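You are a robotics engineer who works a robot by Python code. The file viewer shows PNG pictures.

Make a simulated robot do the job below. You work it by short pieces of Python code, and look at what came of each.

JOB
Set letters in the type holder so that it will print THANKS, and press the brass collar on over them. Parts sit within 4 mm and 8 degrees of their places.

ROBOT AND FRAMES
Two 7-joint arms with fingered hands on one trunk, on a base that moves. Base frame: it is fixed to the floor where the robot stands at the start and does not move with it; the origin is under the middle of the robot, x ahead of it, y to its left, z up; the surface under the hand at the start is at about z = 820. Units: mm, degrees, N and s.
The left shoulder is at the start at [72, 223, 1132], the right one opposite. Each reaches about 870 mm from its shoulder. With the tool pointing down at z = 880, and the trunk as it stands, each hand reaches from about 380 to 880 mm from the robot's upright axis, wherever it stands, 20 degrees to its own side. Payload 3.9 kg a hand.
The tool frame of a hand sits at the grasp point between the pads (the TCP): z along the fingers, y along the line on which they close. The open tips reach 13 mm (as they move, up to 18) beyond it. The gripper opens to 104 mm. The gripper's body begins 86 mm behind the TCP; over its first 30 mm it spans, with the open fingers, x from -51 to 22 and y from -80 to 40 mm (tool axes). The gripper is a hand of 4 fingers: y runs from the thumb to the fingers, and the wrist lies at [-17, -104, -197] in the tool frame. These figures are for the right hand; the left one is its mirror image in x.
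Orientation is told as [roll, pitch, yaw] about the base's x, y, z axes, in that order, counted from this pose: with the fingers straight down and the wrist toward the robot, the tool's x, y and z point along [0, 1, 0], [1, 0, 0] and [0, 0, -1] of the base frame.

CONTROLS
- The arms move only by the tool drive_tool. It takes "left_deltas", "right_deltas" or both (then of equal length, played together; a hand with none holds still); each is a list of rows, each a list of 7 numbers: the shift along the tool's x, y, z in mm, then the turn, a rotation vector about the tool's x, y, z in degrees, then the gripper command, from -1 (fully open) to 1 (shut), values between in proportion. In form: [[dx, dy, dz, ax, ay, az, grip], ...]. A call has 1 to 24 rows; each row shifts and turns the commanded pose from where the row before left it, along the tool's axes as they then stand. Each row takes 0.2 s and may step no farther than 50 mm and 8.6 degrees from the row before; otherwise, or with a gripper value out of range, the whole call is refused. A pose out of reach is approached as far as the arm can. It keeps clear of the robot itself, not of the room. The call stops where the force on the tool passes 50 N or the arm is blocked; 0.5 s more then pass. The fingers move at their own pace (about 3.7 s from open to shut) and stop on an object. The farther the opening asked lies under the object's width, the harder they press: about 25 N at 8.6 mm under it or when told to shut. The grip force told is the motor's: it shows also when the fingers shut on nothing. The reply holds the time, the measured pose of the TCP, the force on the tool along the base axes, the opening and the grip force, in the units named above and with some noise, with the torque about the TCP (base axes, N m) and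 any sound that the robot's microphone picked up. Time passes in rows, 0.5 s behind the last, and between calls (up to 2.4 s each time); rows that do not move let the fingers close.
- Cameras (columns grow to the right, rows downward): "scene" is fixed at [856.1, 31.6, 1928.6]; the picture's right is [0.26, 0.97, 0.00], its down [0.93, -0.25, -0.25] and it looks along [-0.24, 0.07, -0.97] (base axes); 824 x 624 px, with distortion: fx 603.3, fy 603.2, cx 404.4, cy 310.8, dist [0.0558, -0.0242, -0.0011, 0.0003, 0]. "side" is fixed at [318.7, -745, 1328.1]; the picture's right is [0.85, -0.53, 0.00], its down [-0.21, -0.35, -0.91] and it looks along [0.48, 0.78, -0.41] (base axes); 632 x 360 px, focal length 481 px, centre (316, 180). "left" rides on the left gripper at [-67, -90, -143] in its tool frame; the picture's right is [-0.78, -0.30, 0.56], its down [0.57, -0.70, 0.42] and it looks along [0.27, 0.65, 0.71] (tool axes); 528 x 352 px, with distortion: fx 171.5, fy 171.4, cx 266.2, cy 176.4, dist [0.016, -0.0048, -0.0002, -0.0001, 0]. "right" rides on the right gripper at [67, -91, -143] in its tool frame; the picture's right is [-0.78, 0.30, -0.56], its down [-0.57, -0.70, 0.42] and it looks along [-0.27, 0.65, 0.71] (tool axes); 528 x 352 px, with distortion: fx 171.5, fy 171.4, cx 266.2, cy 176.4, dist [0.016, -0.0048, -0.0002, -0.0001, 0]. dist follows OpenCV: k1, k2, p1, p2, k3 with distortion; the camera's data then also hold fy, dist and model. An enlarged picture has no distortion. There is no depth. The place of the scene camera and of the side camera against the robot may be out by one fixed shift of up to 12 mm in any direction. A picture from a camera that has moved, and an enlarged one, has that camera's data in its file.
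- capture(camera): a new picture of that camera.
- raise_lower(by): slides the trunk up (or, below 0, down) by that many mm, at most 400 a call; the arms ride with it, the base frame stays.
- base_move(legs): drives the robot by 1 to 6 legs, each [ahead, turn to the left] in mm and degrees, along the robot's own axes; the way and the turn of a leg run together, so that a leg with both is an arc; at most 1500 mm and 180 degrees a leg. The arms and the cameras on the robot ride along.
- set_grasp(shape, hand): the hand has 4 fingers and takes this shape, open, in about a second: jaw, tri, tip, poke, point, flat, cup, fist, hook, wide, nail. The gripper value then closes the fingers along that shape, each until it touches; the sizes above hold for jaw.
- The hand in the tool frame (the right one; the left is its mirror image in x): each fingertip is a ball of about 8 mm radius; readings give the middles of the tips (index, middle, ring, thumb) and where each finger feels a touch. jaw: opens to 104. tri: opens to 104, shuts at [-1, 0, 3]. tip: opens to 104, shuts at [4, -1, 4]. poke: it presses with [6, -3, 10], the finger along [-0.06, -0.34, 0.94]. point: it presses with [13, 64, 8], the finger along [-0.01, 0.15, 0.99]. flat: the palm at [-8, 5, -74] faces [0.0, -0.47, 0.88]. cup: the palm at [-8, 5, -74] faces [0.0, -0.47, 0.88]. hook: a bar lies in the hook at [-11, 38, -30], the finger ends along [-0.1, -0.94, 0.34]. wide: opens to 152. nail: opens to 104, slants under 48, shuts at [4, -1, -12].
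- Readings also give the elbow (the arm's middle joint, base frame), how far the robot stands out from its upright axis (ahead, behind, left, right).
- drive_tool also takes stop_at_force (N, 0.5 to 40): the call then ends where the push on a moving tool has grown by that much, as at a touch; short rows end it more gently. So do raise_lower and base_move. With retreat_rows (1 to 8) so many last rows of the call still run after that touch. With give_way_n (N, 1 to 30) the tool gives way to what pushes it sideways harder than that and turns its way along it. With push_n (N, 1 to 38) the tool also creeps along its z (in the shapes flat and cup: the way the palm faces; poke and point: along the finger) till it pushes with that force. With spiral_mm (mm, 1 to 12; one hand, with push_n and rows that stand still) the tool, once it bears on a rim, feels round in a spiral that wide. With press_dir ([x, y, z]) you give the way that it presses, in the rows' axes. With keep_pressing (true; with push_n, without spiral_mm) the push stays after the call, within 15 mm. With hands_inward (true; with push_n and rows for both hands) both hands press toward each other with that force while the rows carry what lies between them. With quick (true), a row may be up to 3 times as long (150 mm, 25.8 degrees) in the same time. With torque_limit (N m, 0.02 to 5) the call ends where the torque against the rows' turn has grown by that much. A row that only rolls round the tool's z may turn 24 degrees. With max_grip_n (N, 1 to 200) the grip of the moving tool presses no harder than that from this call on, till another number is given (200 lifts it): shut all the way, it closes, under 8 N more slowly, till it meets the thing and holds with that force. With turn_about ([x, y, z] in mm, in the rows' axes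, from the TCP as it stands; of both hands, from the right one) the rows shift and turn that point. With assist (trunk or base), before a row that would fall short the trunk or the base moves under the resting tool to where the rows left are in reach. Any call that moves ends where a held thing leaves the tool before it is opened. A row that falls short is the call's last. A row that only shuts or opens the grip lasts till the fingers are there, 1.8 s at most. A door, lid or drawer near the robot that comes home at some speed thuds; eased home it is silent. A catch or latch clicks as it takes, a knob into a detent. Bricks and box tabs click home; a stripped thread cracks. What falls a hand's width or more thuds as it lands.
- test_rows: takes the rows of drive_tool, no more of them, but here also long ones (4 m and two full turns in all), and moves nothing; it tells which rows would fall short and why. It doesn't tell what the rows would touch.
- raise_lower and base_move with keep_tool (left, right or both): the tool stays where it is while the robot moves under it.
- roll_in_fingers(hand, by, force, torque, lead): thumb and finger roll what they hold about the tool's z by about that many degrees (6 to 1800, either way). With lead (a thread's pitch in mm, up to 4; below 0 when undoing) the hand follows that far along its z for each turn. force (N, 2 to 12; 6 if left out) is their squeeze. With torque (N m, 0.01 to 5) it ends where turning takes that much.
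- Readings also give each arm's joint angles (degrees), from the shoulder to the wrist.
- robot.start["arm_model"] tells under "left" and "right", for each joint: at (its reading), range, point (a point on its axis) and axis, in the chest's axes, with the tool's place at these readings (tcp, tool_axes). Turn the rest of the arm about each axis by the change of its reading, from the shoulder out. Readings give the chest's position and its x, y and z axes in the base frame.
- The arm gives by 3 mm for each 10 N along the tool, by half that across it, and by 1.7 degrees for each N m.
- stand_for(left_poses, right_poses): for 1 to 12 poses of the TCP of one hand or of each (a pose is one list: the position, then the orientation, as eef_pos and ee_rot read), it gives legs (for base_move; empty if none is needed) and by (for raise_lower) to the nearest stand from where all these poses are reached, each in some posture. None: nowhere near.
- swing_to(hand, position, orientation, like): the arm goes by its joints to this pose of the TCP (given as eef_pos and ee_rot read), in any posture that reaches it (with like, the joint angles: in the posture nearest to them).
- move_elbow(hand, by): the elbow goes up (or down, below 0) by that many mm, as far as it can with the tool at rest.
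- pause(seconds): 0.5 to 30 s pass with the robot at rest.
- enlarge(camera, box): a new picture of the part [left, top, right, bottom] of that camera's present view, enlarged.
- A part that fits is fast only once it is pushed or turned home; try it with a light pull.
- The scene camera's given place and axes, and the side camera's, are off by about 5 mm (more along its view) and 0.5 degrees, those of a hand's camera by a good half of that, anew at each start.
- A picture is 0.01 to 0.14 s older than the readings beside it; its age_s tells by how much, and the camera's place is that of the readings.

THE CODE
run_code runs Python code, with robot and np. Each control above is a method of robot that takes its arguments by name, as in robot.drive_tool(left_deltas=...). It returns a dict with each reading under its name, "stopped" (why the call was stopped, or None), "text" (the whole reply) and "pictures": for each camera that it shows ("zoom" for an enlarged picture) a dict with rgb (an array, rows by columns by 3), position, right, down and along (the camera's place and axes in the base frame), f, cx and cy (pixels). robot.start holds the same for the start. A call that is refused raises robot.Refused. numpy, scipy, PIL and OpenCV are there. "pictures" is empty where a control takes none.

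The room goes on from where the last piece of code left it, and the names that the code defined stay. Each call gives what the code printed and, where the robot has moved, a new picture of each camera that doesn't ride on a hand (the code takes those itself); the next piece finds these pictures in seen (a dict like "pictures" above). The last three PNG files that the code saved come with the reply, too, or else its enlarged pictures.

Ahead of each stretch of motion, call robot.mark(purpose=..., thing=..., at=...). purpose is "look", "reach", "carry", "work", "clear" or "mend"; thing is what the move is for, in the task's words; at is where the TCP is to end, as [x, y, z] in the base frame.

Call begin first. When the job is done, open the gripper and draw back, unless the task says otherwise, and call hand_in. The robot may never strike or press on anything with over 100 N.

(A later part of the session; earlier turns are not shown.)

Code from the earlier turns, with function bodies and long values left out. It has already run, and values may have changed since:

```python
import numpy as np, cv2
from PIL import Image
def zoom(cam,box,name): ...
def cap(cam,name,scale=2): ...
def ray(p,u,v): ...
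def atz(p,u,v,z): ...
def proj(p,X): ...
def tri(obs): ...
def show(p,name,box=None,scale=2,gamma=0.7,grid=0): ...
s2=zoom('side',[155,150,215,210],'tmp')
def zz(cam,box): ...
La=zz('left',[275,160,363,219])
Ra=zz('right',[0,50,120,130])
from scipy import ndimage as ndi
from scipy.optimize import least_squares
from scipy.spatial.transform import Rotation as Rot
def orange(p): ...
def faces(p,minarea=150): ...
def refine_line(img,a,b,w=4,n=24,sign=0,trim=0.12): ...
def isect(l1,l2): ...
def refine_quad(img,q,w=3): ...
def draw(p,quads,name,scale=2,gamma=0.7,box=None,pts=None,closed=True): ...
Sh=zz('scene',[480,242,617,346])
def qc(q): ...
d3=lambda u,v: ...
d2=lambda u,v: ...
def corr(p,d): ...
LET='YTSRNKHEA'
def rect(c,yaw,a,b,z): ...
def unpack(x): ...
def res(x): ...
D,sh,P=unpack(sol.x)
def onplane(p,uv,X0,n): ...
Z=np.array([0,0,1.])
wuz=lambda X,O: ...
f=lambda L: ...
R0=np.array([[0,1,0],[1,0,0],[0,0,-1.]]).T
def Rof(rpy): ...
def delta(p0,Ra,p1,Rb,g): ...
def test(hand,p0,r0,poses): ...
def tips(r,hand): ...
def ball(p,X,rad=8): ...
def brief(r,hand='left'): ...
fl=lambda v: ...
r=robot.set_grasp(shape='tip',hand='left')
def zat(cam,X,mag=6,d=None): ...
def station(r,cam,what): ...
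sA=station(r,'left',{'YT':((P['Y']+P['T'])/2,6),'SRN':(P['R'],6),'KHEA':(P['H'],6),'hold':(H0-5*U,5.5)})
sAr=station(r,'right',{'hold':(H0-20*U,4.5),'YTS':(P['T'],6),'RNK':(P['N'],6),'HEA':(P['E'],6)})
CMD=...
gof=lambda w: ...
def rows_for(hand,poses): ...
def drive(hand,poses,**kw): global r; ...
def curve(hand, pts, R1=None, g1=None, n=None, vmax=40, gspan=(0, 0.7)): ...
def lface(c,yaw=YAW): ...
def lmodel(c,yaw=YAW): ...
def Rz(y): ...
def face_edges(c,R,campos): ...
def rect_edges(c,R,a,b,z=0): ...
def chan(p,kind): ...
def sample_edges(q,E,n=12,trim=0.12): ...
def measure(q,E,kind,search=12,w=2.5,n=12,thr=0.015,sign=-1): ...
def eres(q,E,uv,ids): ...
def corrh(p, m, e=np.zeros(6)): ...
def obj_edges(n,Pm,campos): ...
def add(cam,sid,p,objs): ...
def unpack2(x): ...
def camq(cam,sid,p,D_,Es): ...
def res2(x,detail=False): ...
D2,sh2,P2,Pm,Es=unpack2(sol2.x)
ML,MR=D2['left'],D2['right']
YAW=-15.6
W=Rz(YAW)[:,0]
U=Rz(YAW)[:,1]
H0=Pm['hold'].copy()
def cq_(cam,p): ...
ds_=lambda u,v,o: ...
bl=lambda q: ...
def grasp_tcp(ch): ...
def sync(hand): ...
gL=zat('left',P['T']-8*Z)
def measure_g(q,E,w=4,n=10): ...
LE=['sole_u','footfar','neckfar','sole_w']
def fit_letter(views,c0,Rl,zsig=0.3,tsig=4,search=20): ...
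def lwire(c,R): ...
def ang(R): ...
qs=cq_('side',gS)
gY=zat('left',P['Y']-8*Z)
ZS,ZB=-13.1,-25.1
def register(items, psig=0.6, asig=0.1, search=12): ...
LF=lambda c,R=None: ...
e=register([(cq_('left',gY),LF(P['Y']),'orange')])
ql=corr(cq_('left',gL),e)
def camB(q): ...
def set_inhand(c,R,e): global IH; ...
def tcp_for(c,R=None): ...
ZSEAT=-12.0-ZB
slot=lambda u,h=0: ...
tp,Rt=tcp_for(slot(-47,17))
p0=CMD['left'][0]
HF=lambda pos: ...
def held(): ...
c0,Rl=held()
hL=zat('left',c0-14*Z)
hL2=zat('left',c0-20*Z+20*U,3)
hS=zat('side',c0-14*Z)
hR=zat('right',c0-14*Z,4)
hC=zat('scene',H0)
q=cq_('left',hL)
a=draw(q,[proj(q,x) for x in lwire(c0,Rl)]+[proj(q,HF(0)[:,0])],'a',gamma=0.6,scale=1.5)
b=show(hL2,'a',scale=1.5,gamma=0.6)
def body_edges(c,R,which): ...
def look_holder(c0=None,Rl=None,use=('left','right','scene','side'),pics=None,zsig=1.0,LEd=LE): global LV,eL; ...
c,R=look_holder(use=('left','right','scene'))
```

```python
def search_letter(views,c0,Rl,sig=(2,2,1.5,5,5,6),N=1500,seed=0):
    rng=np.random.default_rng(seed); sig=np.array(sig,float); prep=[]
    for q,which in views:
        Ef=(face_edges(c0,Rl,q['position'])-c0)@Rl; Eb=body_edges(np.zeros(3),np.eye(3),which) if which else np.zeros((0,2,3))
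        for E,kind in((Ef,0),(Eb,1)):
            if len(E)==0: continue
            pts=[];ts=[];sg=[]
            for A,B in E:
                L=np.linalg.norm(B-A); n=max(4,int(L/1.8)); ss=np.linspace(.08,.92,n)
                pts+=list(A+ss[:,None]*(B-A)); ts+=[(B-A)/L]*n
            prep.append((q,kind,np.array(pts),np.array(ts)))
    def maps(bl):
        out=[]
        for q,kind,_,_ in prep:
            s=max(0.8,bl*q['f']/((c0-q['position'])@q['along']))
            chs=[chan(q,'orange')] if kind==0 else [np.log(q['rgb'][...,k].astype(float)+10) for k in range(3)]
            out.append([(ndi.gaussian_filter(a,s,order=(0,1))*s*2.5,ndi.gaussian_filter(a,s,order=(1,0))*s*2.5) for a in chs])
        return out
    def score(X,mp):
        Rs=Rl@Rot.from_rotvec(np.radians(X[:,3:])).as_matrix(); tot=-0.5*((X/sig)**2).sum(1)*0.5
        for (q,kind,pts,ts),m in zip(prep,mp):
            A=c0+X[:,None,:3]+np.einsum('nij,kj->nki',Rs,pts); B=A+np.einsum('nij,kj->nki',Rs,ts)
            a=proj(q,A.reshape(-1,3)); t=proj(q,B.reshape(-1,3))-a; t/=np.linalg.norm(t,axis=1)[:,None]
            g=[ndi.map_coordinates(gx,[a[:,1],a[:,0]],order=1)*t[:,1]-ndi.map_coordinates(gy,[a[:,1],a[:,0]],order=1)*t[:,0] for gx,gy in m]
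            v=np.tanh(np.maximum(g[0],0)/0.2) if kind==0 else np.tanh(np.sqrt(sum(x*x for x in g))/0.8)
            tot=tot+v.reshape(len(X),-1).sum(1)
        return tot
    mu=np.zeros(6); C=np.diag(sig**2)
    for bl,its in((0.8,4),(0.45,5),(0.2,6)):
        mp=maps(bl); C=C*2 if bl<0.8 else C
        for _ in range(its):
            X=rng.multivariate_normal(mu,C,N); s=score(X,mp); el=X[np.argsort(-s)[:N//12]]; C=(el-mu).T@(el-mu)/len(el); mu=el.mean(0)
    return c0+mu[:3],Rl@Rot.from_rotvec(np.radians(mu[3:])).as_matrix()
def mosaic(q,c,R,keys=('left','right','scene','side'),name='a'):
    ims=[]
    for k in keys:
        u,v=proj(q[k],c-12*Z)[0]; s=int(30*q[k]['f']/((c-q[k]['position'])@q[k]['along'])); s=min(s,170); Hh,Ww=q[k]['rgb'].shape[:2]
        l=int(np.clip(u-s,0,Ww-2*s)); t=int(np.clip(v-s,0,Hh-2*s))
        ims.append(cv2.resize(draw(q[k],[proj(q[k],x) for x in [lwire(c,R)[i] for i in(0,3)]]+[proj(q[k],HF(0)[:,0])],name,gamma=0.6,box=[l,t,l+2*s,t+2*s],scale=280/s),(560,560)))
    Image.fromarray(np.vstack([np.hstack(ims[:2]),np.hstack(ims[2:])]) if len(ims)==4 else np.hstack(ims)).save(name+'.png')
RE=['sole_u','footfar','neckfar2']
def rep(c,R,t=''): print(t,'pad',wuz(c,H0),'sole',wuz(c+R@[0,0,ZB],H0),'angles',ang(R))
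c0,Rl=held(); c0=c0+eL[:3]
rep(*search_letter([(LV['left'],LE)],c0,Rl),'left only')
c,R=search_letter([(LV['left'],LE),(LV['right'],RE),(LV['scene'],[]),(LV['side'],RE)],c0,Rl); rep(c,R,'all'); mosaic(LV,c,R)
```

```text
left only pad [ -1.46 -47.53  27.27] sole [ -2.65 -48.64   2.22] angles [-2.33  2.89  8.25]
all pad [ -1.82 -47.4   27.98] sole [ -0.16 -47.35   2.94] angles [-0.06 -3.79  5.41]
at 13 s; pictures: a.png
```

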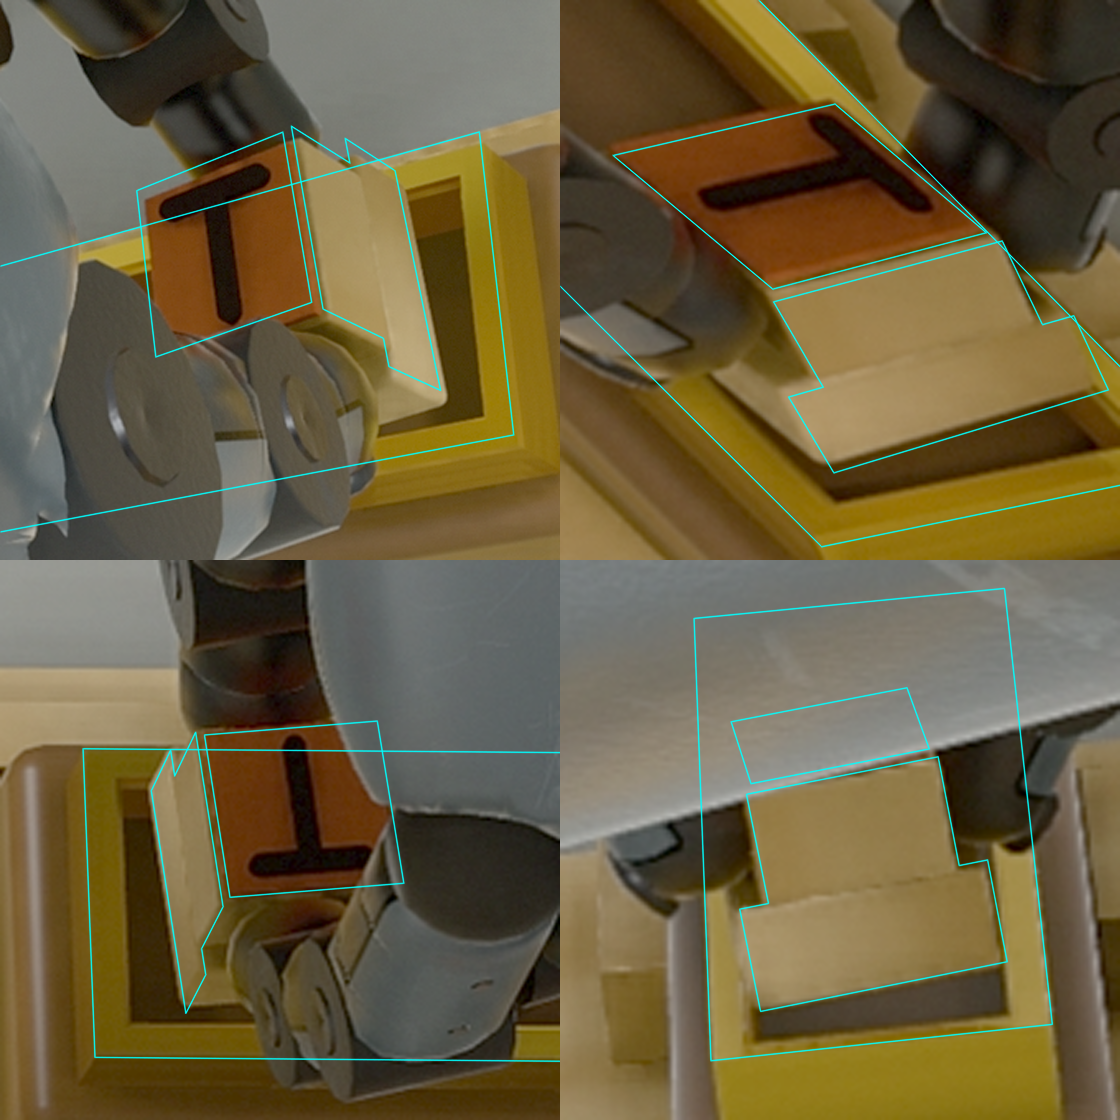

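```python
def hedges(hp,which,a=-60,b=60):
    wo,uo,wi,ui,hh=hp
    Ed={'far_o':[(wo,a,0),(wo,b,0)],'near_i':[(-wi,a,0),(-wi,b,0)],'R_i':[(-wi+1,-ui,0),(wi-1,-ui,0)],'near_b':[(-wo,a,-hh),(-wo,b,-hh)],'R_b':[(-wo+1,-uo,-hh),(wo-1,-uo,-hh)],
        'L_o':[(-wo+1,uo,0),(wo-1,uo,0)],'far_v':[(wo,-uo,-1),(wo,-uo,-hh+1)],'near_o':[(-wo,a,0),(-wo,b,0)],'far_i':[(wi,a,0),(wi,b,0)],'near_v':[(-wo,-uo,-1),(-wo,-uo,-hh+1)]}
    return np.array([[H0+Rz(Pm['hy'])@np.array(x,float) for x in Ed[k]] for k in which])
HE=['far_o','near_i','R_i','near_b','R_b','L_o','far_v']
vs=[(corrh(La,ML,Es[0]),HE),(corrh(sA['pics']['hold'],ML,Es[2]),HE),(corrh(Ra,MR,Es[1]),HE),(corrh(sAr['pics']['hold'],MR,Es[3]),HE),(cq_('scene',Sh),['near_o','far_i','R_i','L_o']),(cq_('side',s2),['far_o','R_i','R_b','L_o','far_v'])]
HP=np.array([17.5,65.3,13.9,61.7,12])
for w in(3,2):
    ms=[(q,wh,*measure_g(q,hedges(HP,wh),w,n=24)) for q,wh in vs]
    HP=least_squares(lambda hp:np.concatenate([eres(q,hedges(hp,wh),uv,ids) for q,wh,uv,ids in ms]),HP,loss='cauchy',f_scale=0.5).x
print(HP)
for q,wh,uv,ids in ms:
    e=eres(q,hedges(HP,wh),uv,ids); print({k:round(float(np.median(e[ids==i])),2) for i,k in enumerate(wh) if (ids==i).any()})
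def register_h(qs,wh=HE,psig=0.6,asig=0.08,extra=()):
    x=np.zeros(6); E=hedges(HP,wh)
    for it,w in enumerate([5,3,2]):
        ms=[(q0,E,*measure_g(corr(q0,x),E,w,n=40)) for q0 in qs]
        for q0,cc in extra:
            Ef=face_edges(cc,Rz(YAW),q0['position']); ms.append((q0,Ef,*measure(corr(q0,x),Ef,'orange',search=0,w=w,n=14)))
        def f(x):
            o=[x[:3]/psig,x[3:]/asig]
            for q0,Ee,uv,ids in ms:
                e=eres(corr(q0,x),Ee,uv,ids)/(1.5 if it==0 else 0.5); o.append(np.sign(e)*np.sqrt(np.log1p(e*e))*0.4)
            return np.concatenate(o)
        x=least_squares(f,x).x
    return x
def look_holder(c0=None,Rl=None,use=('left','right','scene','side'),sig=(2,2,1.5,5,5,6),seated=False):
    global LV,eL,eR
    hh=c0 is None
    if hh: c0,Rl=held()
    pics=dict(left=zat('left',c0-14*Z),left2=zat('left',H0-30*U,4),side=zat('side',c0-14*Z),right=zat('right',c0-14*Z,5),right2=zat('right',H0-35*U,4),scene=zat('scene',H0))
    q={k:cq_(k.rstrip('2'),p) for k,p in pics.items()}
    eL=register_h([q['left'],q['left2']]); eR=register_h([q['right'],q['right2']]); eC=register_h([q['scene']],['near_o','far_i','R_i','L_o'],asig=0.001)
    print('station errors L',eL,'R',eR,'scene',eC[:3])
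    q['left']=corr(q['left'],eL); q['right']=corr(q['right'],eR); q['scene']=corr(q['scene'],eC)
    ed={'left':LE,'right':RE,'scene':[],'side':RE} if not seated else {'left':[],'right':[],'scene':[],'side':[]}
    if hh: c0=c0+eL[:3]
    rep(*search_letter([(q['left'],ed['left'])],c0,Rl,sig),'left only')
    c,R=search_letter([(q[k],ed[k]) for k in use],c0,Rl,sig); rep(c,R,'search   ')
    c,R=fit_letter([(q[k],ed[k]) for k in use],c,R,zsig=1,search=0); rep(c,R,'refined  ')
    mosaic(q,c,R); LV=q
    return c,R
def fit_letter(views,c0,Rl,zsig=0.3,tsig=4,search=20):
    x=np.zeros(6); pose=lambda x:(c0+x[:3],Rl@Rot.from_rotvec(np.radians(x[3:])).as_matrix())
    for it,(s,w,wb) in enumerate([(search,7,0),(3,4,7),(0,2.5,4),(0,2,2.5)]):
        if search==0 and it<2: continue
        c,R=pose(x); ms=[]
        for q,which in views:
            ms.append((q,None,*measure(q,face_edges(c,R,q['position']),'orange',search=s,w=w,n=16)))
            if wb and which: ms.append((q,which,*measure_g(q,body_edges(c,R,which),min(wb,2.5) if search==0 else wb)))
        def f(x):
            c,R=pose(x); o=[x[:2]/5,[x[2]/zsig],x[3:5]/(tsig if wb else 0.5),[x[5]/8]]
            for q,which,uv,ids in ms:
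                e=eres(q,face_edges(c,R,q['position']) if which is None else body_edges(c,R,which),uv,ids)/(2 if it<2 else 0.6)
                o.append(np.sign(e)*np.sqrt(np.log1p(e*e))*0.6)
            return np.concatenate(o)
        x=least_squares(f,x).x
    return pose(x)
c,R=look_holder()
print(robot.capture(camera='left').keys())
```

```text
[17.58 65.32 13.67 61.37 11.85]
{'far_o': -0.02, 'near_i': 0.61, 'R_i': 0.31, 'near_b': -0.19, 'R_b': 1.35, 'L_o': -0.08, 'far_v': 0.43}
{'far_o': 0.17, 'near_i': -0.29, 'R_i': 0.81, 'near_b': 0.09, 'R_b': -0.03, 'L_o': 0.13, 'far_v': 0.23}
{'far_o': 0.08, 'near_i': 0.01, 'R_i': -0.79, 'near_b': 0.16, 'R_b': 0.26, 'L_o': -0.68, 'far_v': -0.06}
{'far_o': 0.07, 'near_i': -0.19, 'R_i': -1.09, 'near_b': -0.14, 'R_b': 0.06, 'L_o': -0.68, 'far_v': 0.04}
{'near_o': 1.63, 'far_i': -0.21, 'R_i': 0.01, 'L_o': 0.13}
{'far_o': -0.32, 'R_i': -0.5, 'R_b': -0.47, 'far_v': 0.22}
station errors L [ 0.05 -0.34  1.07 -0.05 -0.02 -0.01] R [-0.08 -0.11  0.46 -0.01 -0.01  0.04] scene [-0.04  0.04 -0.35]
left only pad [ -0.69 -47.65  28.94] sole [ -1.9  -48.67   3.89] angles [-2.12  2.93  8.11]
search    pad [ -1.84 -47.77  27.92] sole [ -0.65 -48.08   2.85] angles [-0.85 -2.68  6.38]
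refined   pad [ -1.82 -47.63  27.57] sole [ -0.4  -47.78   2.51] angles [-0.51 -3.21  5.41]
dict_keys(['stopped', 'text', 'taken', 'pictures'])
at 13 s; pictures: a.png
```

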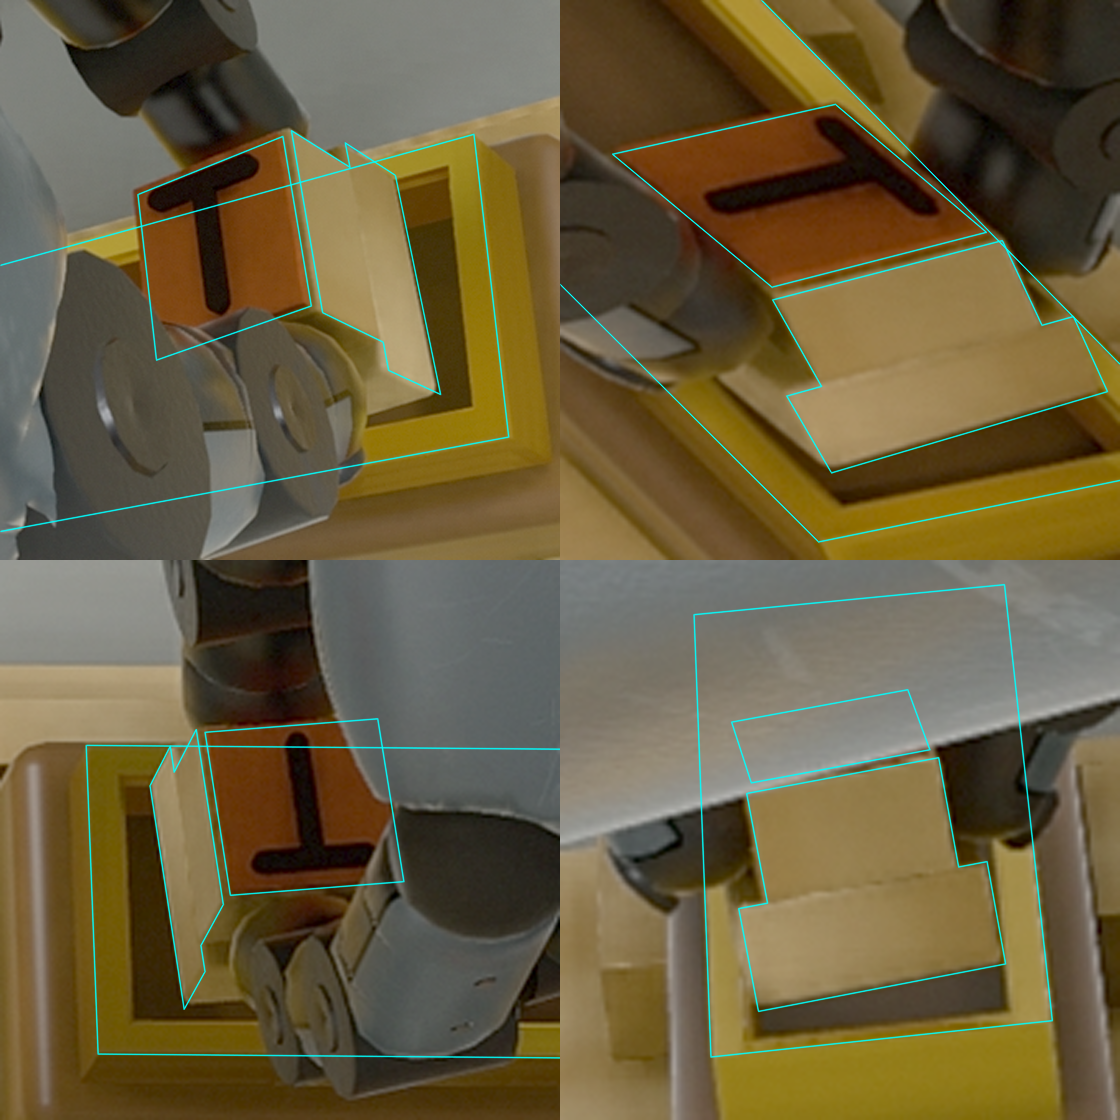

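```python
r=robot.pause(seconds=0.5); brief(r); print(np.array(r['left_eef_pos'])-CMD['left'][0])
c,R=look_holder()
```

```text
t 13.6 stopped: None {'eef_pos': [590.4, 325.4, 890.4], 'ee_rot': [-1.0, -2.1, 3.1], 'contact_force': [0.6, -0.1, -0.3], 'mean force': [-0.3, 0.05, 0.33], 'wrist_torque': [0.01, -0.03, 0.09], 'width': 15.7, 'finger_force': 10.4, 'shape': 'tip', 'fingertips': [[-7.7, 12.3, 3.8], [10.5, -2.0, -57.0], [29.3, -4.2, -64.0], [0.2, -17.9, 2.9]], 'touch': [[-7.1, 8.0, 4.3], None, None, [-1.1, -11.9, 2.6]], 'joint angles': [-50.2, 92.6, 25.9, 143.4, 39.4, -47.5, 66.5], 'elbow': [180.8, 506.5, 1166.2]}
[-0.88  0.24 -2.72]
station errors L [ 0.08 -0.36  1.1  -0.05 -0.02 -0.01] R [-0.08 -0.16  0.46 -0.   -0.01  0.02] scene [-0.03  0.05 -0.38]
left only pad [ -1.04 -47.26  29.18] sole [ -2.28 -48.15   4.12] angles [-1.86  2.94  6.55]
search    pad [ -2.02 -47.14  27.81] sole [ -0.84 -47.31   2.74] angles [-0.52 -2.68  4.88]
refined   pad [ -1.99 -47.08  27.65] sole [ -0.83 -47.2    2.58] angles [-0.38 -2.64  4.24]
at 14 s; pictures: scene, side, a.png
```

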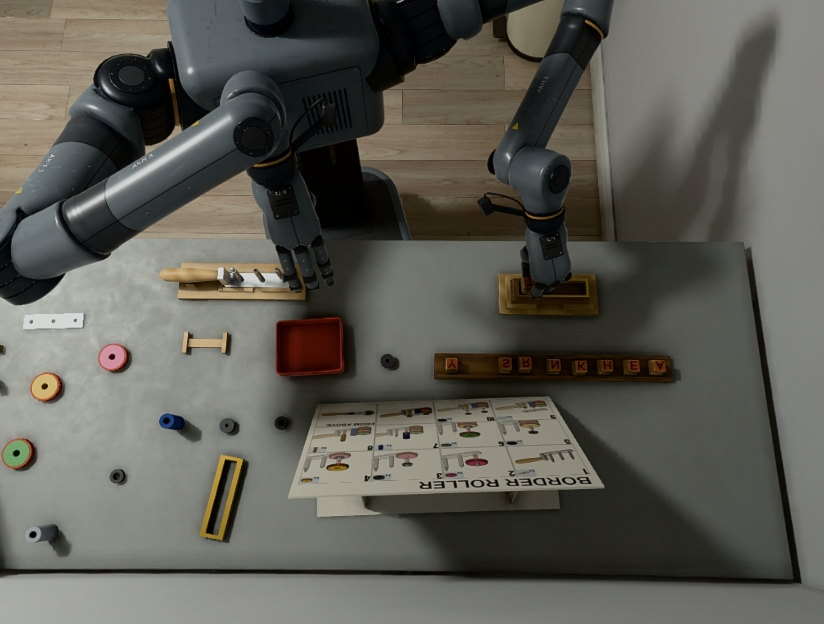

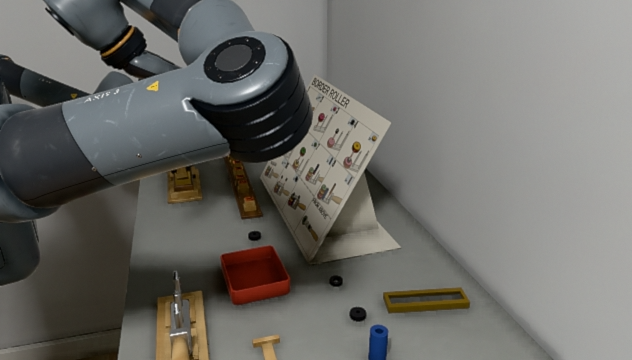

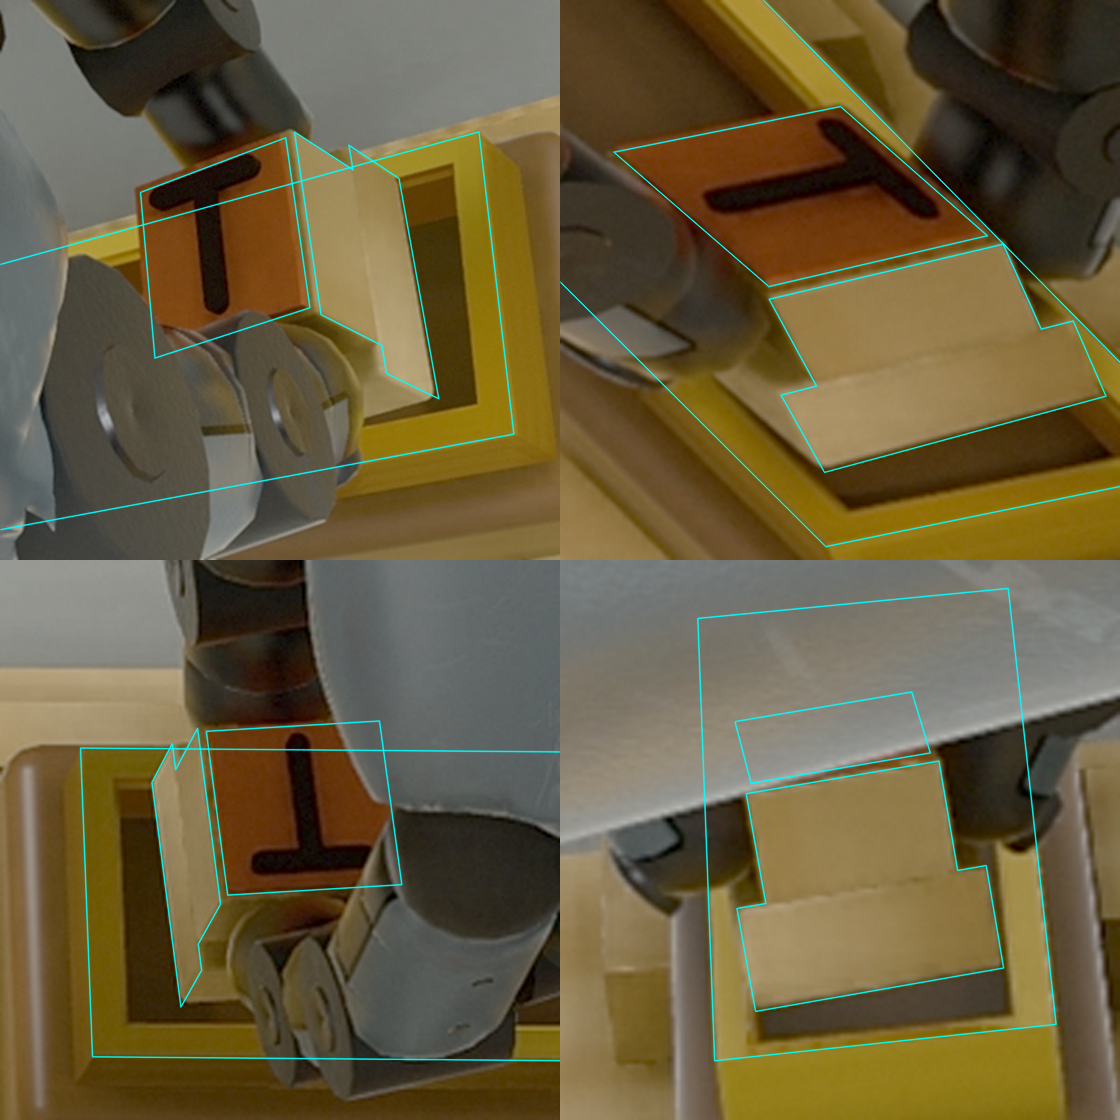

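```python
def adopt(c,R):
    sync('left'); set_inhand(c,R,np.zeros(6))
adopt(c,R)
def lp(u,h,g=1.,w=0): 
    tp,Rt=tcp_for(slot(u,h)+w*W); return (tp,Rt,g)
tp,Rt,_=lp(-47.5,14.5)
ps=curve('left',[tp],Rt,n=2)+[lp(-47.5,13.5),lp(-47.5,11),lp(-47.7,8),lp(-48.7,4.5),lp(-50,2),lp(-50.6,0.8)]
robot.mark(purpose='carry',thing='letter T',at=fl(ps[-1][0]))
drive('left',ps,stop_at_force=4)
c,R=look_holder(seated=True,use=('left','right','scene'),sig=(1.5,1.5,1.5,2,2,3))
```

```text
in hand [-3.89 -1.55 -1.26]
t 15.5 stopped: None {'eef_pos': [592.1, 321.1, 878.6], 'ee_rot': [0.2, 0.0, -1.1], 'contact_force': [0.0, 1.8, 2.3], 'wrist_torque': [-0.01, -0.03, 0.03], 'width': 15.6, 'finger_force': 9.9, 'shape': 'tip', 'fingertips': [[-7.7, 12.3, 3.8], [10.5, -2.0, -57.0], [29.3, -4.2, -64.0], [0.2, -17.9, 2.9]], 'touch': [[-7.2, 7.5, 5.2], None, None, [-2.4, -12.3, 3.1]], 'joint angles': [-49.3, 97.0, 23.9, 141.6, 41.7, -44.6, 64.0], 'elbow': [197.9, 511.0, 1179.5]}
    {"left joints allow a turn about the tool's z of": [150.0, -110.0]}
   meas-cmd [ 0.5  -0.29  1.94]
station errors L [ 0.3   1.37 -1.1  -0.04  0.04  0.08] R [ 0.09  0.01 -0.08 -0.01 -0.01  0.03] scene [-0.09  0.15 -0.55]
left only pad [  2.44 -50.89  14.09] sole [  1.   -50.58 -10.97] angles [0.77 3.29 2.19]
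search    pad [  0.26 -51.53  15.82] sole [  0.19 -49.76  -9.22] angles [4.03 0.17 0.14]
refined   pad [  0.27 -51.36  15.53] sole [  1.04 -49.14  -9.46] angles [ 5.1  -1.73 -0.84]
at 16 s; pictures: scene, side, a.png
```

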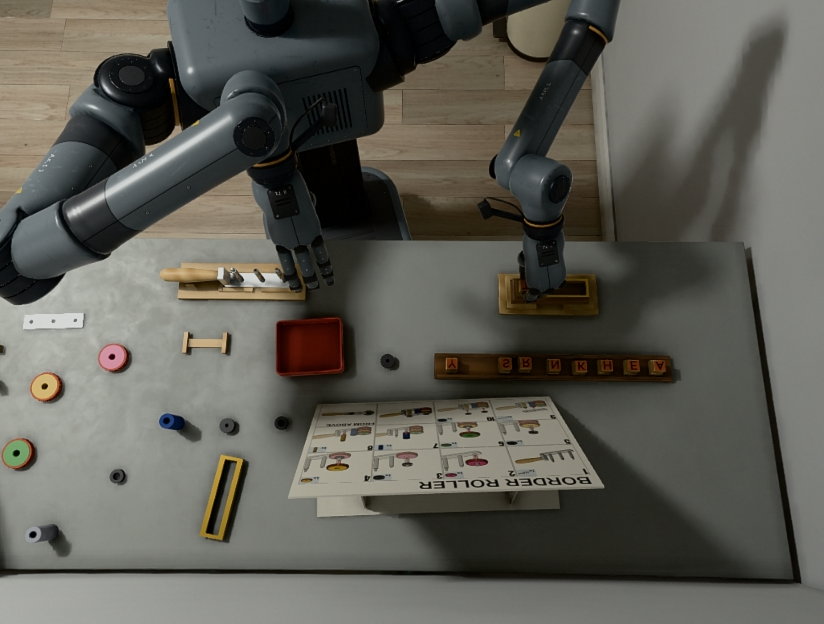

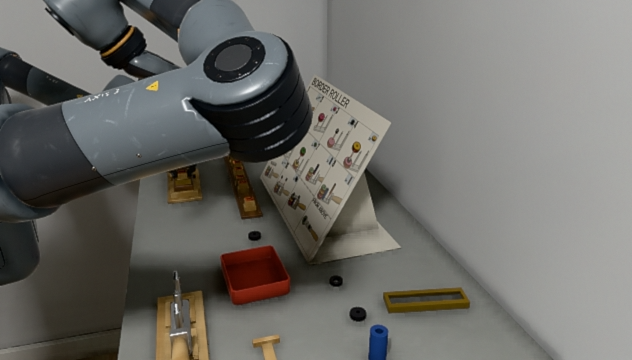

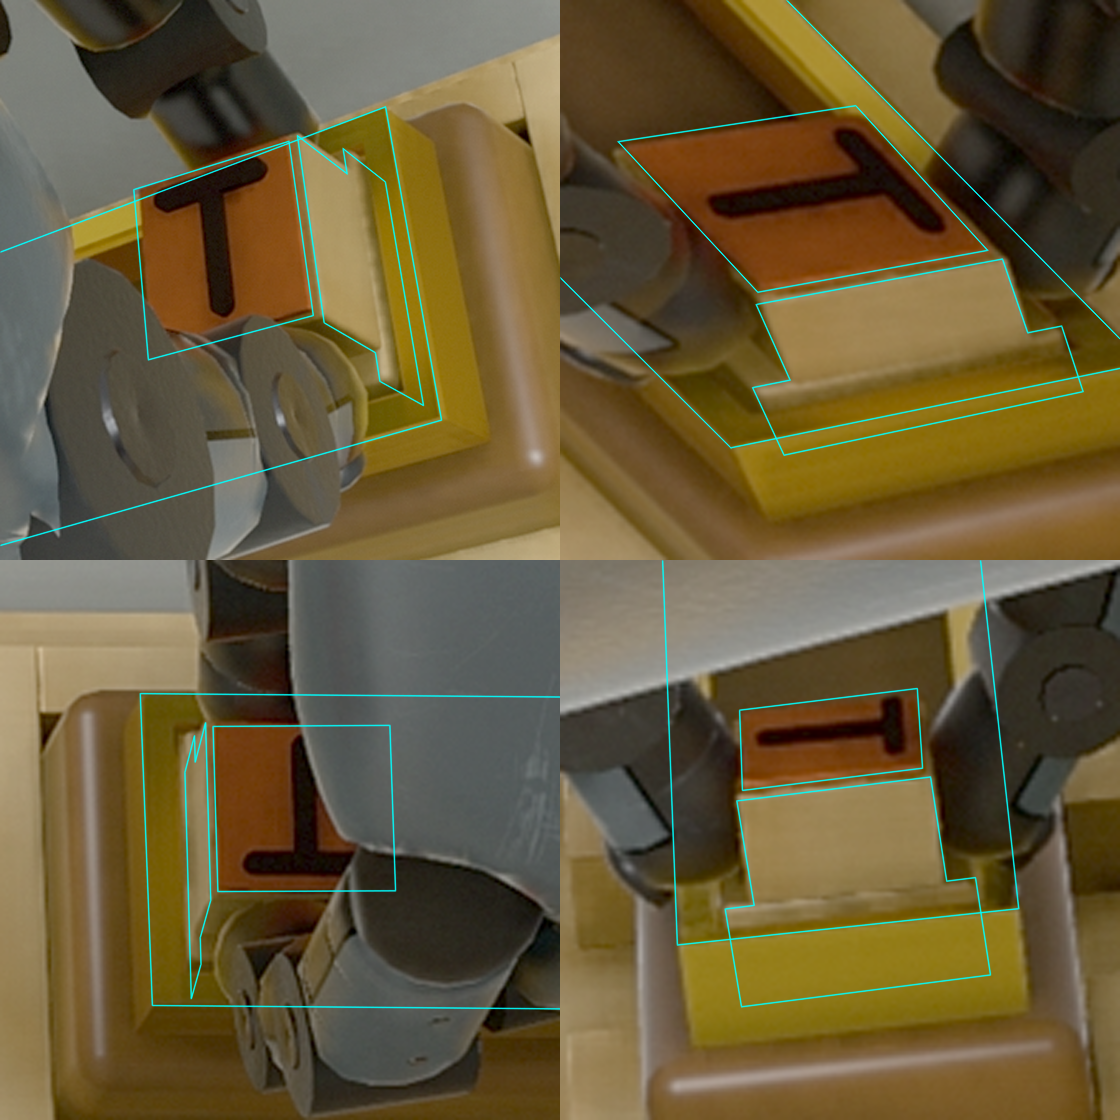

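```python
RG=Rof([0,0,-1.2]); IH0=np.array([-3.9,-1.0,-0.4]); GO=gof(34)
def grasp_tcp(ch): return P[ch]-RG@IH0
def release(d):
    sync('left'); p0,Rt,_=CMD['left']; p1=p0+d
    robot.mark(purpose='clear',thing='letter '+CUR,at=fl(p1))
    drive('left',[(p1,Rt,1.),(p1,Rt,1.),(p1,Rt,GO)])
def reach(ch):
    global CUR
    CUR=ch; sync('left'); p0=CMD['left'][0]; tg=grasp_tcp(ch)
    robot.mark(purpose='reach',thing='letter '+ch,at=fl(tg))
    drive('left',curve('left',[p0+70*Z,tg+95*Z,tg+4*Z],RG,vmax=34))
def look_rack(ch):
    global eG
    i=LET.index(ch); nb=[c for c in LET[max(0,i-2):i] if c not in DONE][-1:]
    ps=[(cq_('left',zat('left',P[c]-6*Z)),LF(P[c]),'orange') for c in [ch]+nb]
    eG=register(ps,psig=0.8,search=14); print('station',eG,'true tcp - grasp',wuz(np.array(r['left_eef_pos'])+eG[:3],grasp_tcp(ch)))
    q=corr(ps[0][0],eG); draw(q,[proj(q,x) for x in lwire(P[ch],Rz(YAW))],'b',gamma=0.6,scale=1.5)
def look_set(name='c'):
    q=cq_('scene',zat('scene',H0)); out=[]
    for qd in faces(q,1500):
        Q=refine_quad(orange(q),qd); X=wuz(atz(q,*qc(Q),H0[2]+ZSEAT),H0)
        if abs(X[0])<8 and abs(X[1])<60: out.append(X[:2])
    print('set letters (w,u):',sorted([x.round(2).tolist() for x in out],key=lambda x:x[1]))
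    a=show(q,name,box=[140,200,680,420],scale=2,gamma=0.6); b=show(zat('right',H0-25*U+8*Z,4),name,scale=1,gamma=0.6); s=show(zat('side',H0-20*U),name,box=[178,80,454,257],scale=2,gamma=0.6)
    Image.fromarray(np.vstack([a,np.hstack([b,s])])).save(name+'.png')
CUR='T'; DONE=['T']
release(-1.5*Z+0.3*U)
reach('H'); look_rack('H'); look_set()
```

```text
t 17.2 stopped: None {'eef_pos': [592.8, 320.8, 877.2], 'ee_rot': [0.2, 0.0, -1.1], 'contact_force': [-0.3, 0.7, 0.2], 'mean force': [-0.32, 0.78, 2.19], 'wrist_torque': [0.02, -0.01, 0.02], 'width': 35.7, 'finger_force': 0.1, 'shape': 'tip', 'fingertips': [[-9.2, 23.7, 4.2], [10.6, -4.1, -47.4], [29.3, -6.9, -55.7], [0.1, -26.0, 2.6]], 'joint angles': [-49.3, 97.2, 23.4, 141.4, 41.3, -44.2, 64.3], 'elbow': [198.7, 505.7, 1178.9]}
    {"left joints allow a turn about the tool's z of": [150.0, -110.0]}
   meas-cmd [ 0.62 -0.59  0.1 ]
t 20.1 stopped: None {'eef_pos': [764.8, 421.6, 853.2], 'ee_rot': [0.0, 0.3, -1.2], 'contact_force': [0.0, -0.8, -0.4], 'wrist_torque': [0.03, -0.03, -0.03], 'width': 35.3, 'finger_force': 0.1, 'shape': 'tip', 'fingertips': [[-9.2, 23.7, 4.2], [11.6, -4.0, -46.0], [29.8, -7.0, -54.4], [0.1, -26.0, 2.6]], 'joint angles': [-66.5, 140.5, 30.1, 95.3, 84.0, -10.2, 48.6], 'elbow': [375.6, 428.1, 1255.2]}
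    {"left joints allow a turn about the tool's z of": [0.0, 0.0]}
   meas-cmd [ 0.14  0.24 -1.74]
station [ 0.8   0.36 -1.56 -0.03  0.07  0.04] true tcp - grasp [0.74 0.83 0.7 ]
set letters (w,u): [[-0.29, -50.78]]
at 20 s; pictures: scene, side, b.png, c.png
```

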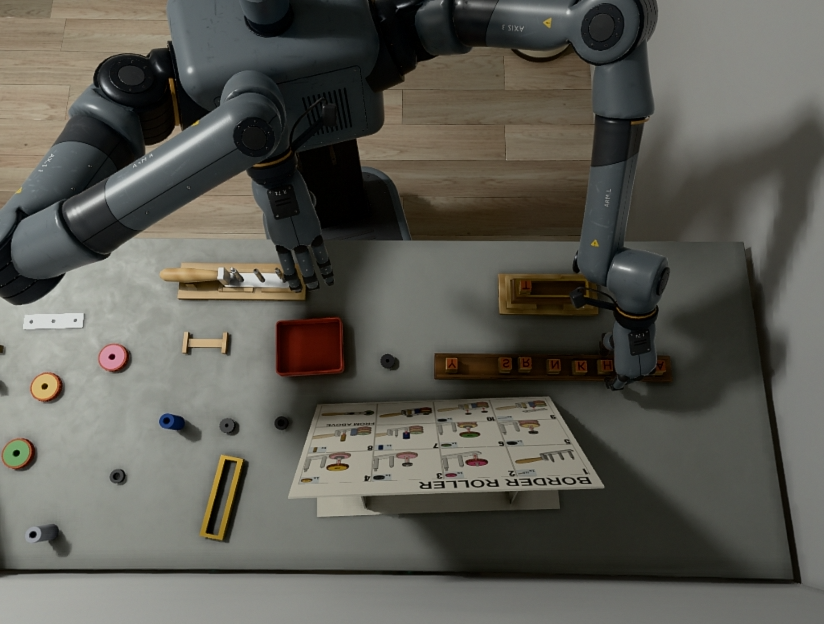

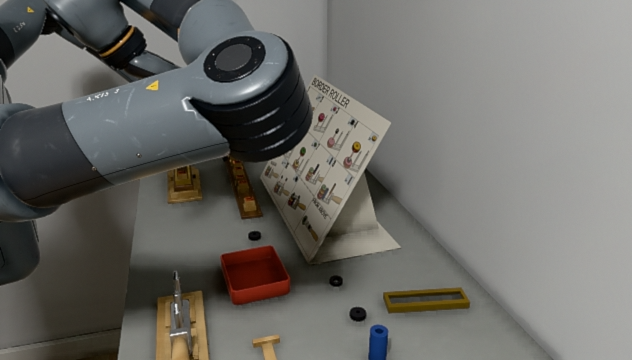

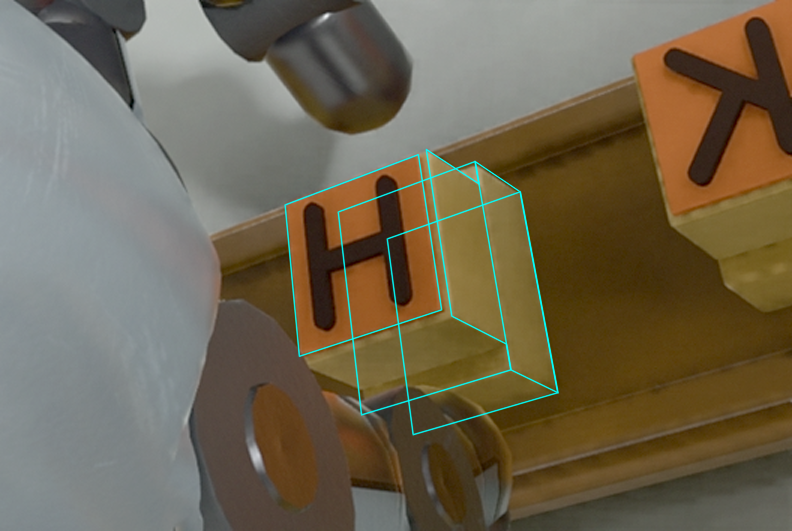

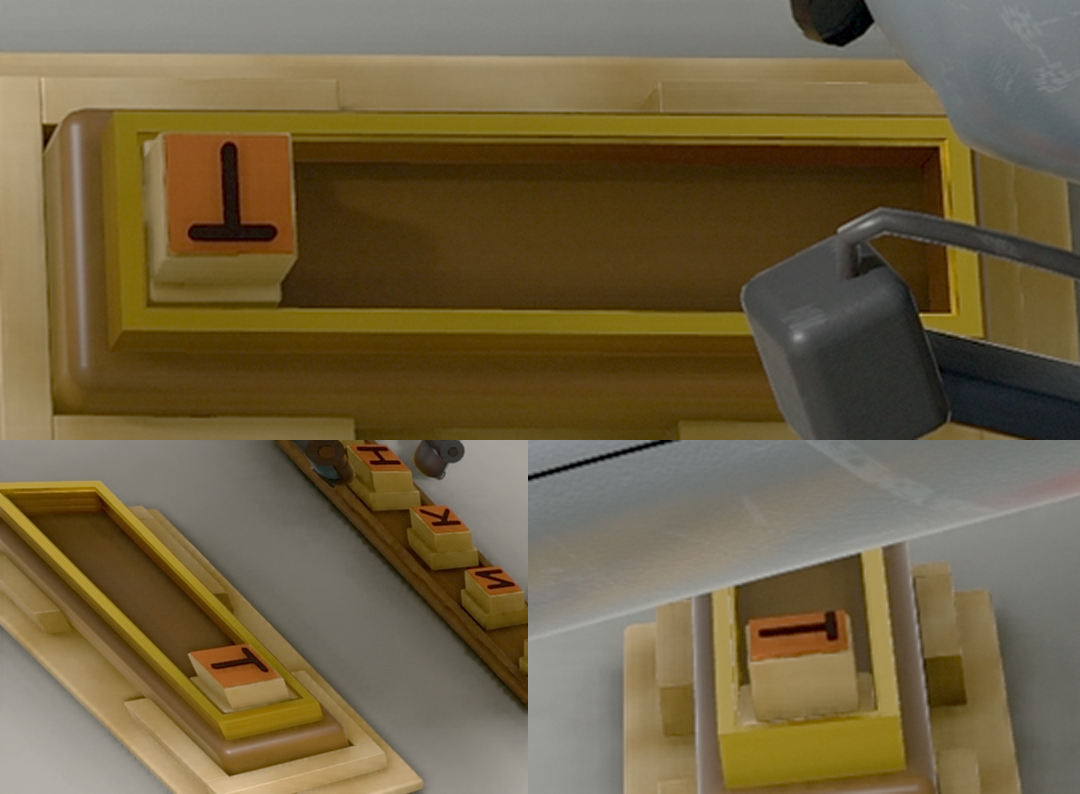

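```python
AM=robot.start['arm_model']
def fk(hand,qd,chest=None):
    m=AM[hand]; R=np.eye(3); t=np.zeros(3); pts=[]
    for i in range(7):
        pts.append(R@np.array(m['point'][i])+t)
        a=np.array(m['axis'][i]); Ri=Rot.from_rotvec(a/np.linalg.norm(a)*np.radians(qd[i]-m['at'][i])).as_matrix(); pi=np.array(m['point'][i])
        t=R@(pi-Ri@pi)+t; R=R@Ri
    cp,cR=chest if chest else (np.array(r['chest position']),np.array(r['chest axes']).T)
    return cp+cR@(R@np.array(m['tcp'])+t),cR@R@np.array(m['tool_axes']).T,cp+np.array(pts)@cR.T
def ik(hand,p,Rt,q0,ez=None,chest=None,reg=0.002):
    lo,hi=np.array(AM[hand]['range']).T; q0=np.clip(np.array(q0,float),lo+.1,hi-.1)
    def f(q):
        a,b,pts=fk(hand,q,chest); o=[a-p,np.degrees(Rot.from_matrix(b@Rt.T).as_rotvec())*3,(q-q0)*reg]
        if ez is not None: o.append([(pts[3][2]-ez)*0.05])
        return np.concatenate(o)
    s=least_squares(f,q0,bounds=(lo,hi),max_nfev=80); return s.x,np.linalg.norm(s.fun[:6]),fk(hand,s.x,chest)[2][3]
print(fk('left',r['left_joint angles'])[0],fk('left',r['left_joint angles'])[2][3])
hs=lambda u,h:slot(u,h)-RG@IH0
for nm,p in [('slot2',hs(-28,15)),('slot3',hs(-8,15)),('slot6',hs(50,15)),('H',grasp_tcp('H')),('A',grasp_tcp('A'))]:
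    for ez in (1020,1080,1140,1200):
        q,e,el=ik('left',p,RG,[10,65,-20,120,40,-60,55],ez); print(nm,ez,q.round(0),round(e,1),el.round(0))
o=[0,0,-1.2]
print(test('left',r['left_eef_pos'],r['left_ee_rot'],[(grasp_tcp('H')+50*Z,o),(hs(-28,30),o),(hs(-30,0),o),(hs(-30,40),o),(grasp_tcp('A')+60*Z,o),(grasp_tcp('A'),o),(grasp_tcp('A')+50*Z,o),(hs(-8,30),o),(hs(-8,0),o)]))
```

```text
[765.1  421.36 853.48] [ 375.58  428.68 1256.24]
slot2 1020 [-23.  65.  12. 141.  46. -69.  36.] 0.0 [ 171.  485. 1020.]
slot2 1080 [-30.  77.  15. 141.  48. -60.  43.] 0.0 [ 171.  504. 1080.]
slot2 1140 [-41.  88.  22. 140.  49. -50.  51.] 0.0 [ 178.  510. 1140.]
slot2 1200 [-66.  98.  42. 139.  48. -41.  60.] 0.0 [ 191.  504. 1199.]
slot3 1020 [-23.  64.  14. 139.  48. -68.  33.] 0.0 [ 170.  485. 1020.]
slot3 1080 [-31.  76.  17. 138.  51. -59.  40.] 0.0 [ 169.  503. 1080.]
slot3 1140 [-42.  87.  24. 138.  52. -49.  47.] 0.0 [ 175.  509. 1140.]
slot3 1200 [-66.  97.  42. 136.  51. -39.  55.] 0.0 [ 188.  504. 1198.]
slot6 1020 [-23.  64.  18. 130.  55. -66.  23.] 0.0 [ 172.  486. 1020.]
slot6 1080 [-31.  76.  20. 130.  59. -56.  29.] 0.0 [ 168.  503. 1080.]
slot6 1140 [-43.  87.  27. 129.  62. -46.  35.] 0.0 [ 173.  509. 1140.]
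slot6 1200 [-66.  96.  44. 128.  62. -36.  42.] 0.0 [ 186.  504. 1198.]
H 1020 [ 15.  66. -16. 100.  54. -59.  23.] 0.0 [ 312.  478. 1020.]
H 1080 [ 21.  78. -31. 102.  61. -49.  30.] 0.0 [ 314.  496. 1080.]
H 1140 [ 39.  89. -57. 103.  65. -38.  37.] 0.0 [ 326.  499. 1140.]
H 1200 [  77.   92. -104.  104.   66.  -26.   46.] 0.0 [ 346.  486. 1200.]
A 1020 [ 22.  62. -12.  81.  62. -59.   4.] 0.0 [ 340.  468. 1020.]
A 1080 [ 28.  76. -32.  83.  74. -48.  10.] 0.0 [ 337.  489. 1080.]
A 1140 [ 47.  86. -62.  84.  86. -36.  13.] 0.0 [ 347.  492. 1140.]
A 1200 [  81.   87. -108.   84.  101.  -24.   11.] 0.0 [ 372.  475. 1200.]
left hand would fall short: row 6 (row 6: joint 1, 2 at its end (1 is at the shoulder); short by 49.0 mm and 0.0 degrees; another posture of the arm reaches the last pose; with assist the robot looks for a place from which the rows are in reach)
left fingertips at the last pose, as now bent (base frame): [[626.0, 353.0, 873.0], [598.0, 374.0, 923.0], [595.0, 393.0, 931.0], [576.0, 363.0, 874.0]]
at 20 s; pictures: scene, side
```

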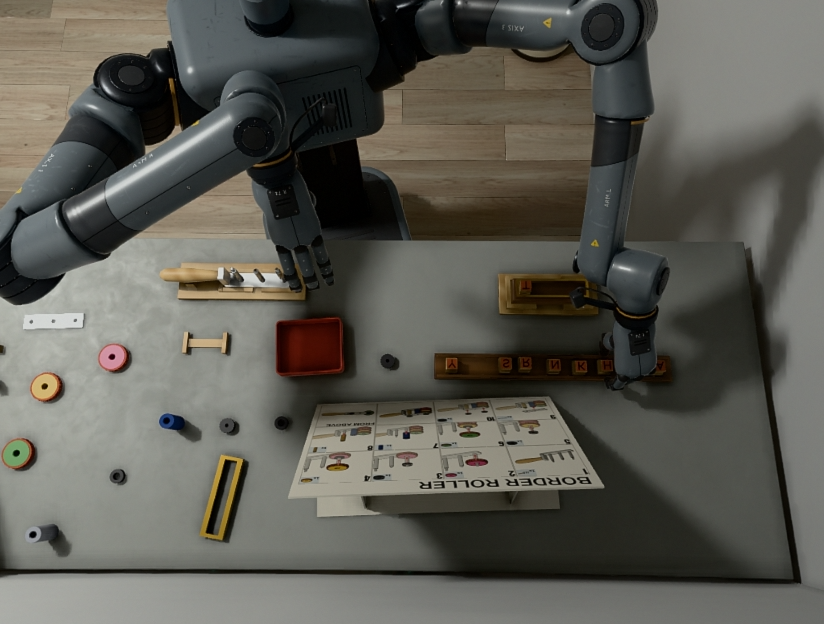

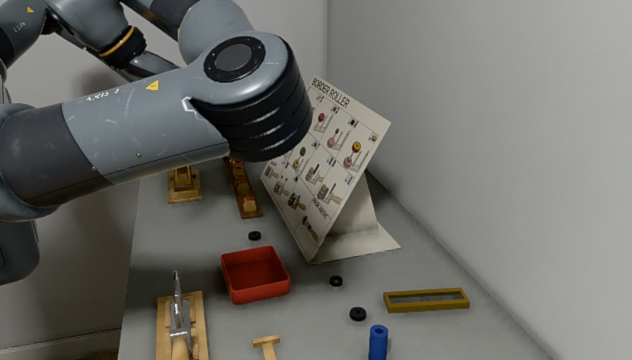

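```python
def grip(ch):
    sync('left'); p1=grasp_tcp(ch)-eG[:3]
    robot.mark(purpose='reach',thing='letter '+ch,at=fl(p1))
    drive('left',[(p1,RG,GO),(p1,RG,GO),(p1,RG,1.)],max_grip_n=10)
    assert 12<r['left_width']<21 and r['left_finger_force']>5
def carry(ch,u,h=26,uend=None):
    global IH
    IH=(np.array([-3.9,-1.5,-1.2]),RG.T@Rz(YAW)); sync('left'); p0=CMD['left'][0]; tp,Rt=tcp_for(slot(u,h))
    robot.mark(purpose='carry',thing='letter '+ch,at=fl(tcp_for(slot(u-3 if uend is None else uend))[0]))
    drive('left',curve('left',[p0+85*Z,tp+30*Z,tp],Rt,vmax=32))
grip('H'); carry('H',-27.5); DONE.append('H')
c,R=look_holder(use=('left','right','scene'))
```

```text
t 22.4 stopped: None {'eef_pos': [764.1, 421.9, 852.7], 'ee_rot': [0.0, -0.2, -1.2], 'contact_force': [-0.1, 0.3, 0.2], 'mean force': [0.15, -0.15, 0.07], 'wrist_torque': [-0.02, -0.02, -0.02], 'width': 16.1, 'finger_force': 10.1, 'shape': 'tip', 'fingertips': [[-8.7, 12.9, 3.9], [11.2, -5.0, -51.6], [30.1, -6.5, -59.8], [0.5, -17.2, 1.8]], 'touch': [[-5.6, 8.9, 3.6], None, None, [-1.3, -11.1, 1.7]], 'joint angles': [-66.9, 139.7, 30.3, 95.8, 79.8, -9.7, 52.0], 'elbow': [373.9, 431.7, 1253.8]}
    {"left joints allow a turn about the tool's z of": [0.0, 0.0]}
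   meas-cmd [0.24 0.9  0.2 ]
t 25.0 stopped: None {'eef_pos': [597.3, 342.9, 902.3], 'ee_rot': [0.1, -0.1, -1.0], 'contact_force': [-0.7, 0.3, -0.4], 'wrist_torque': [0.02, -0.01, 0.0], 'width': 16.1, 'finger_force': 9.9, 'shape': 'tip', 'fingertips': [[-7.9, 11.7, 4.3], [11.1, -2.1, -57.6], [29.9, -4.5, -64.0], [0.4, -17.7, 3.0]], 'touch': [[-5.0, 7.9, 3.6], None, None, [-2.3, -11.9, 2.9]], 'joint angles': [-46.6, 90.4, 28.4, 140.8, 51.6, -49.2, 52.1], 'elbow': [179.4, 508.3, 1157.1]}
    {"left joints allow a turn about the tool's z of": [210.0, -120.0]}
   meas-cmd [-0.48 -0.74  0.38]
station errors L [-0.1  -0.27 -0.14 -0.02  0.02 -0.  ] R [-0.18 -0.18  0.36  0.02  0.   -0.01] scene [-0.05  0.   -0.07]
left only pad [  0.7  -27.45  38.76] sole [ -2.26 -27.81  13.84] angles [-0.76  6.79  1.13]
search    pad [ -0.52 -27.59  38.07] sole [ -0.86 -27.43  12.97] angles [ 0.35  0.79 -2.01]
refined   pad [ -0.41 -27.62  37.84] sole [ -1.07 -27.27  12.75] angles [ 0.79  1.54 -1.35]
at 25 s; pictures: scene, side, a.png
```

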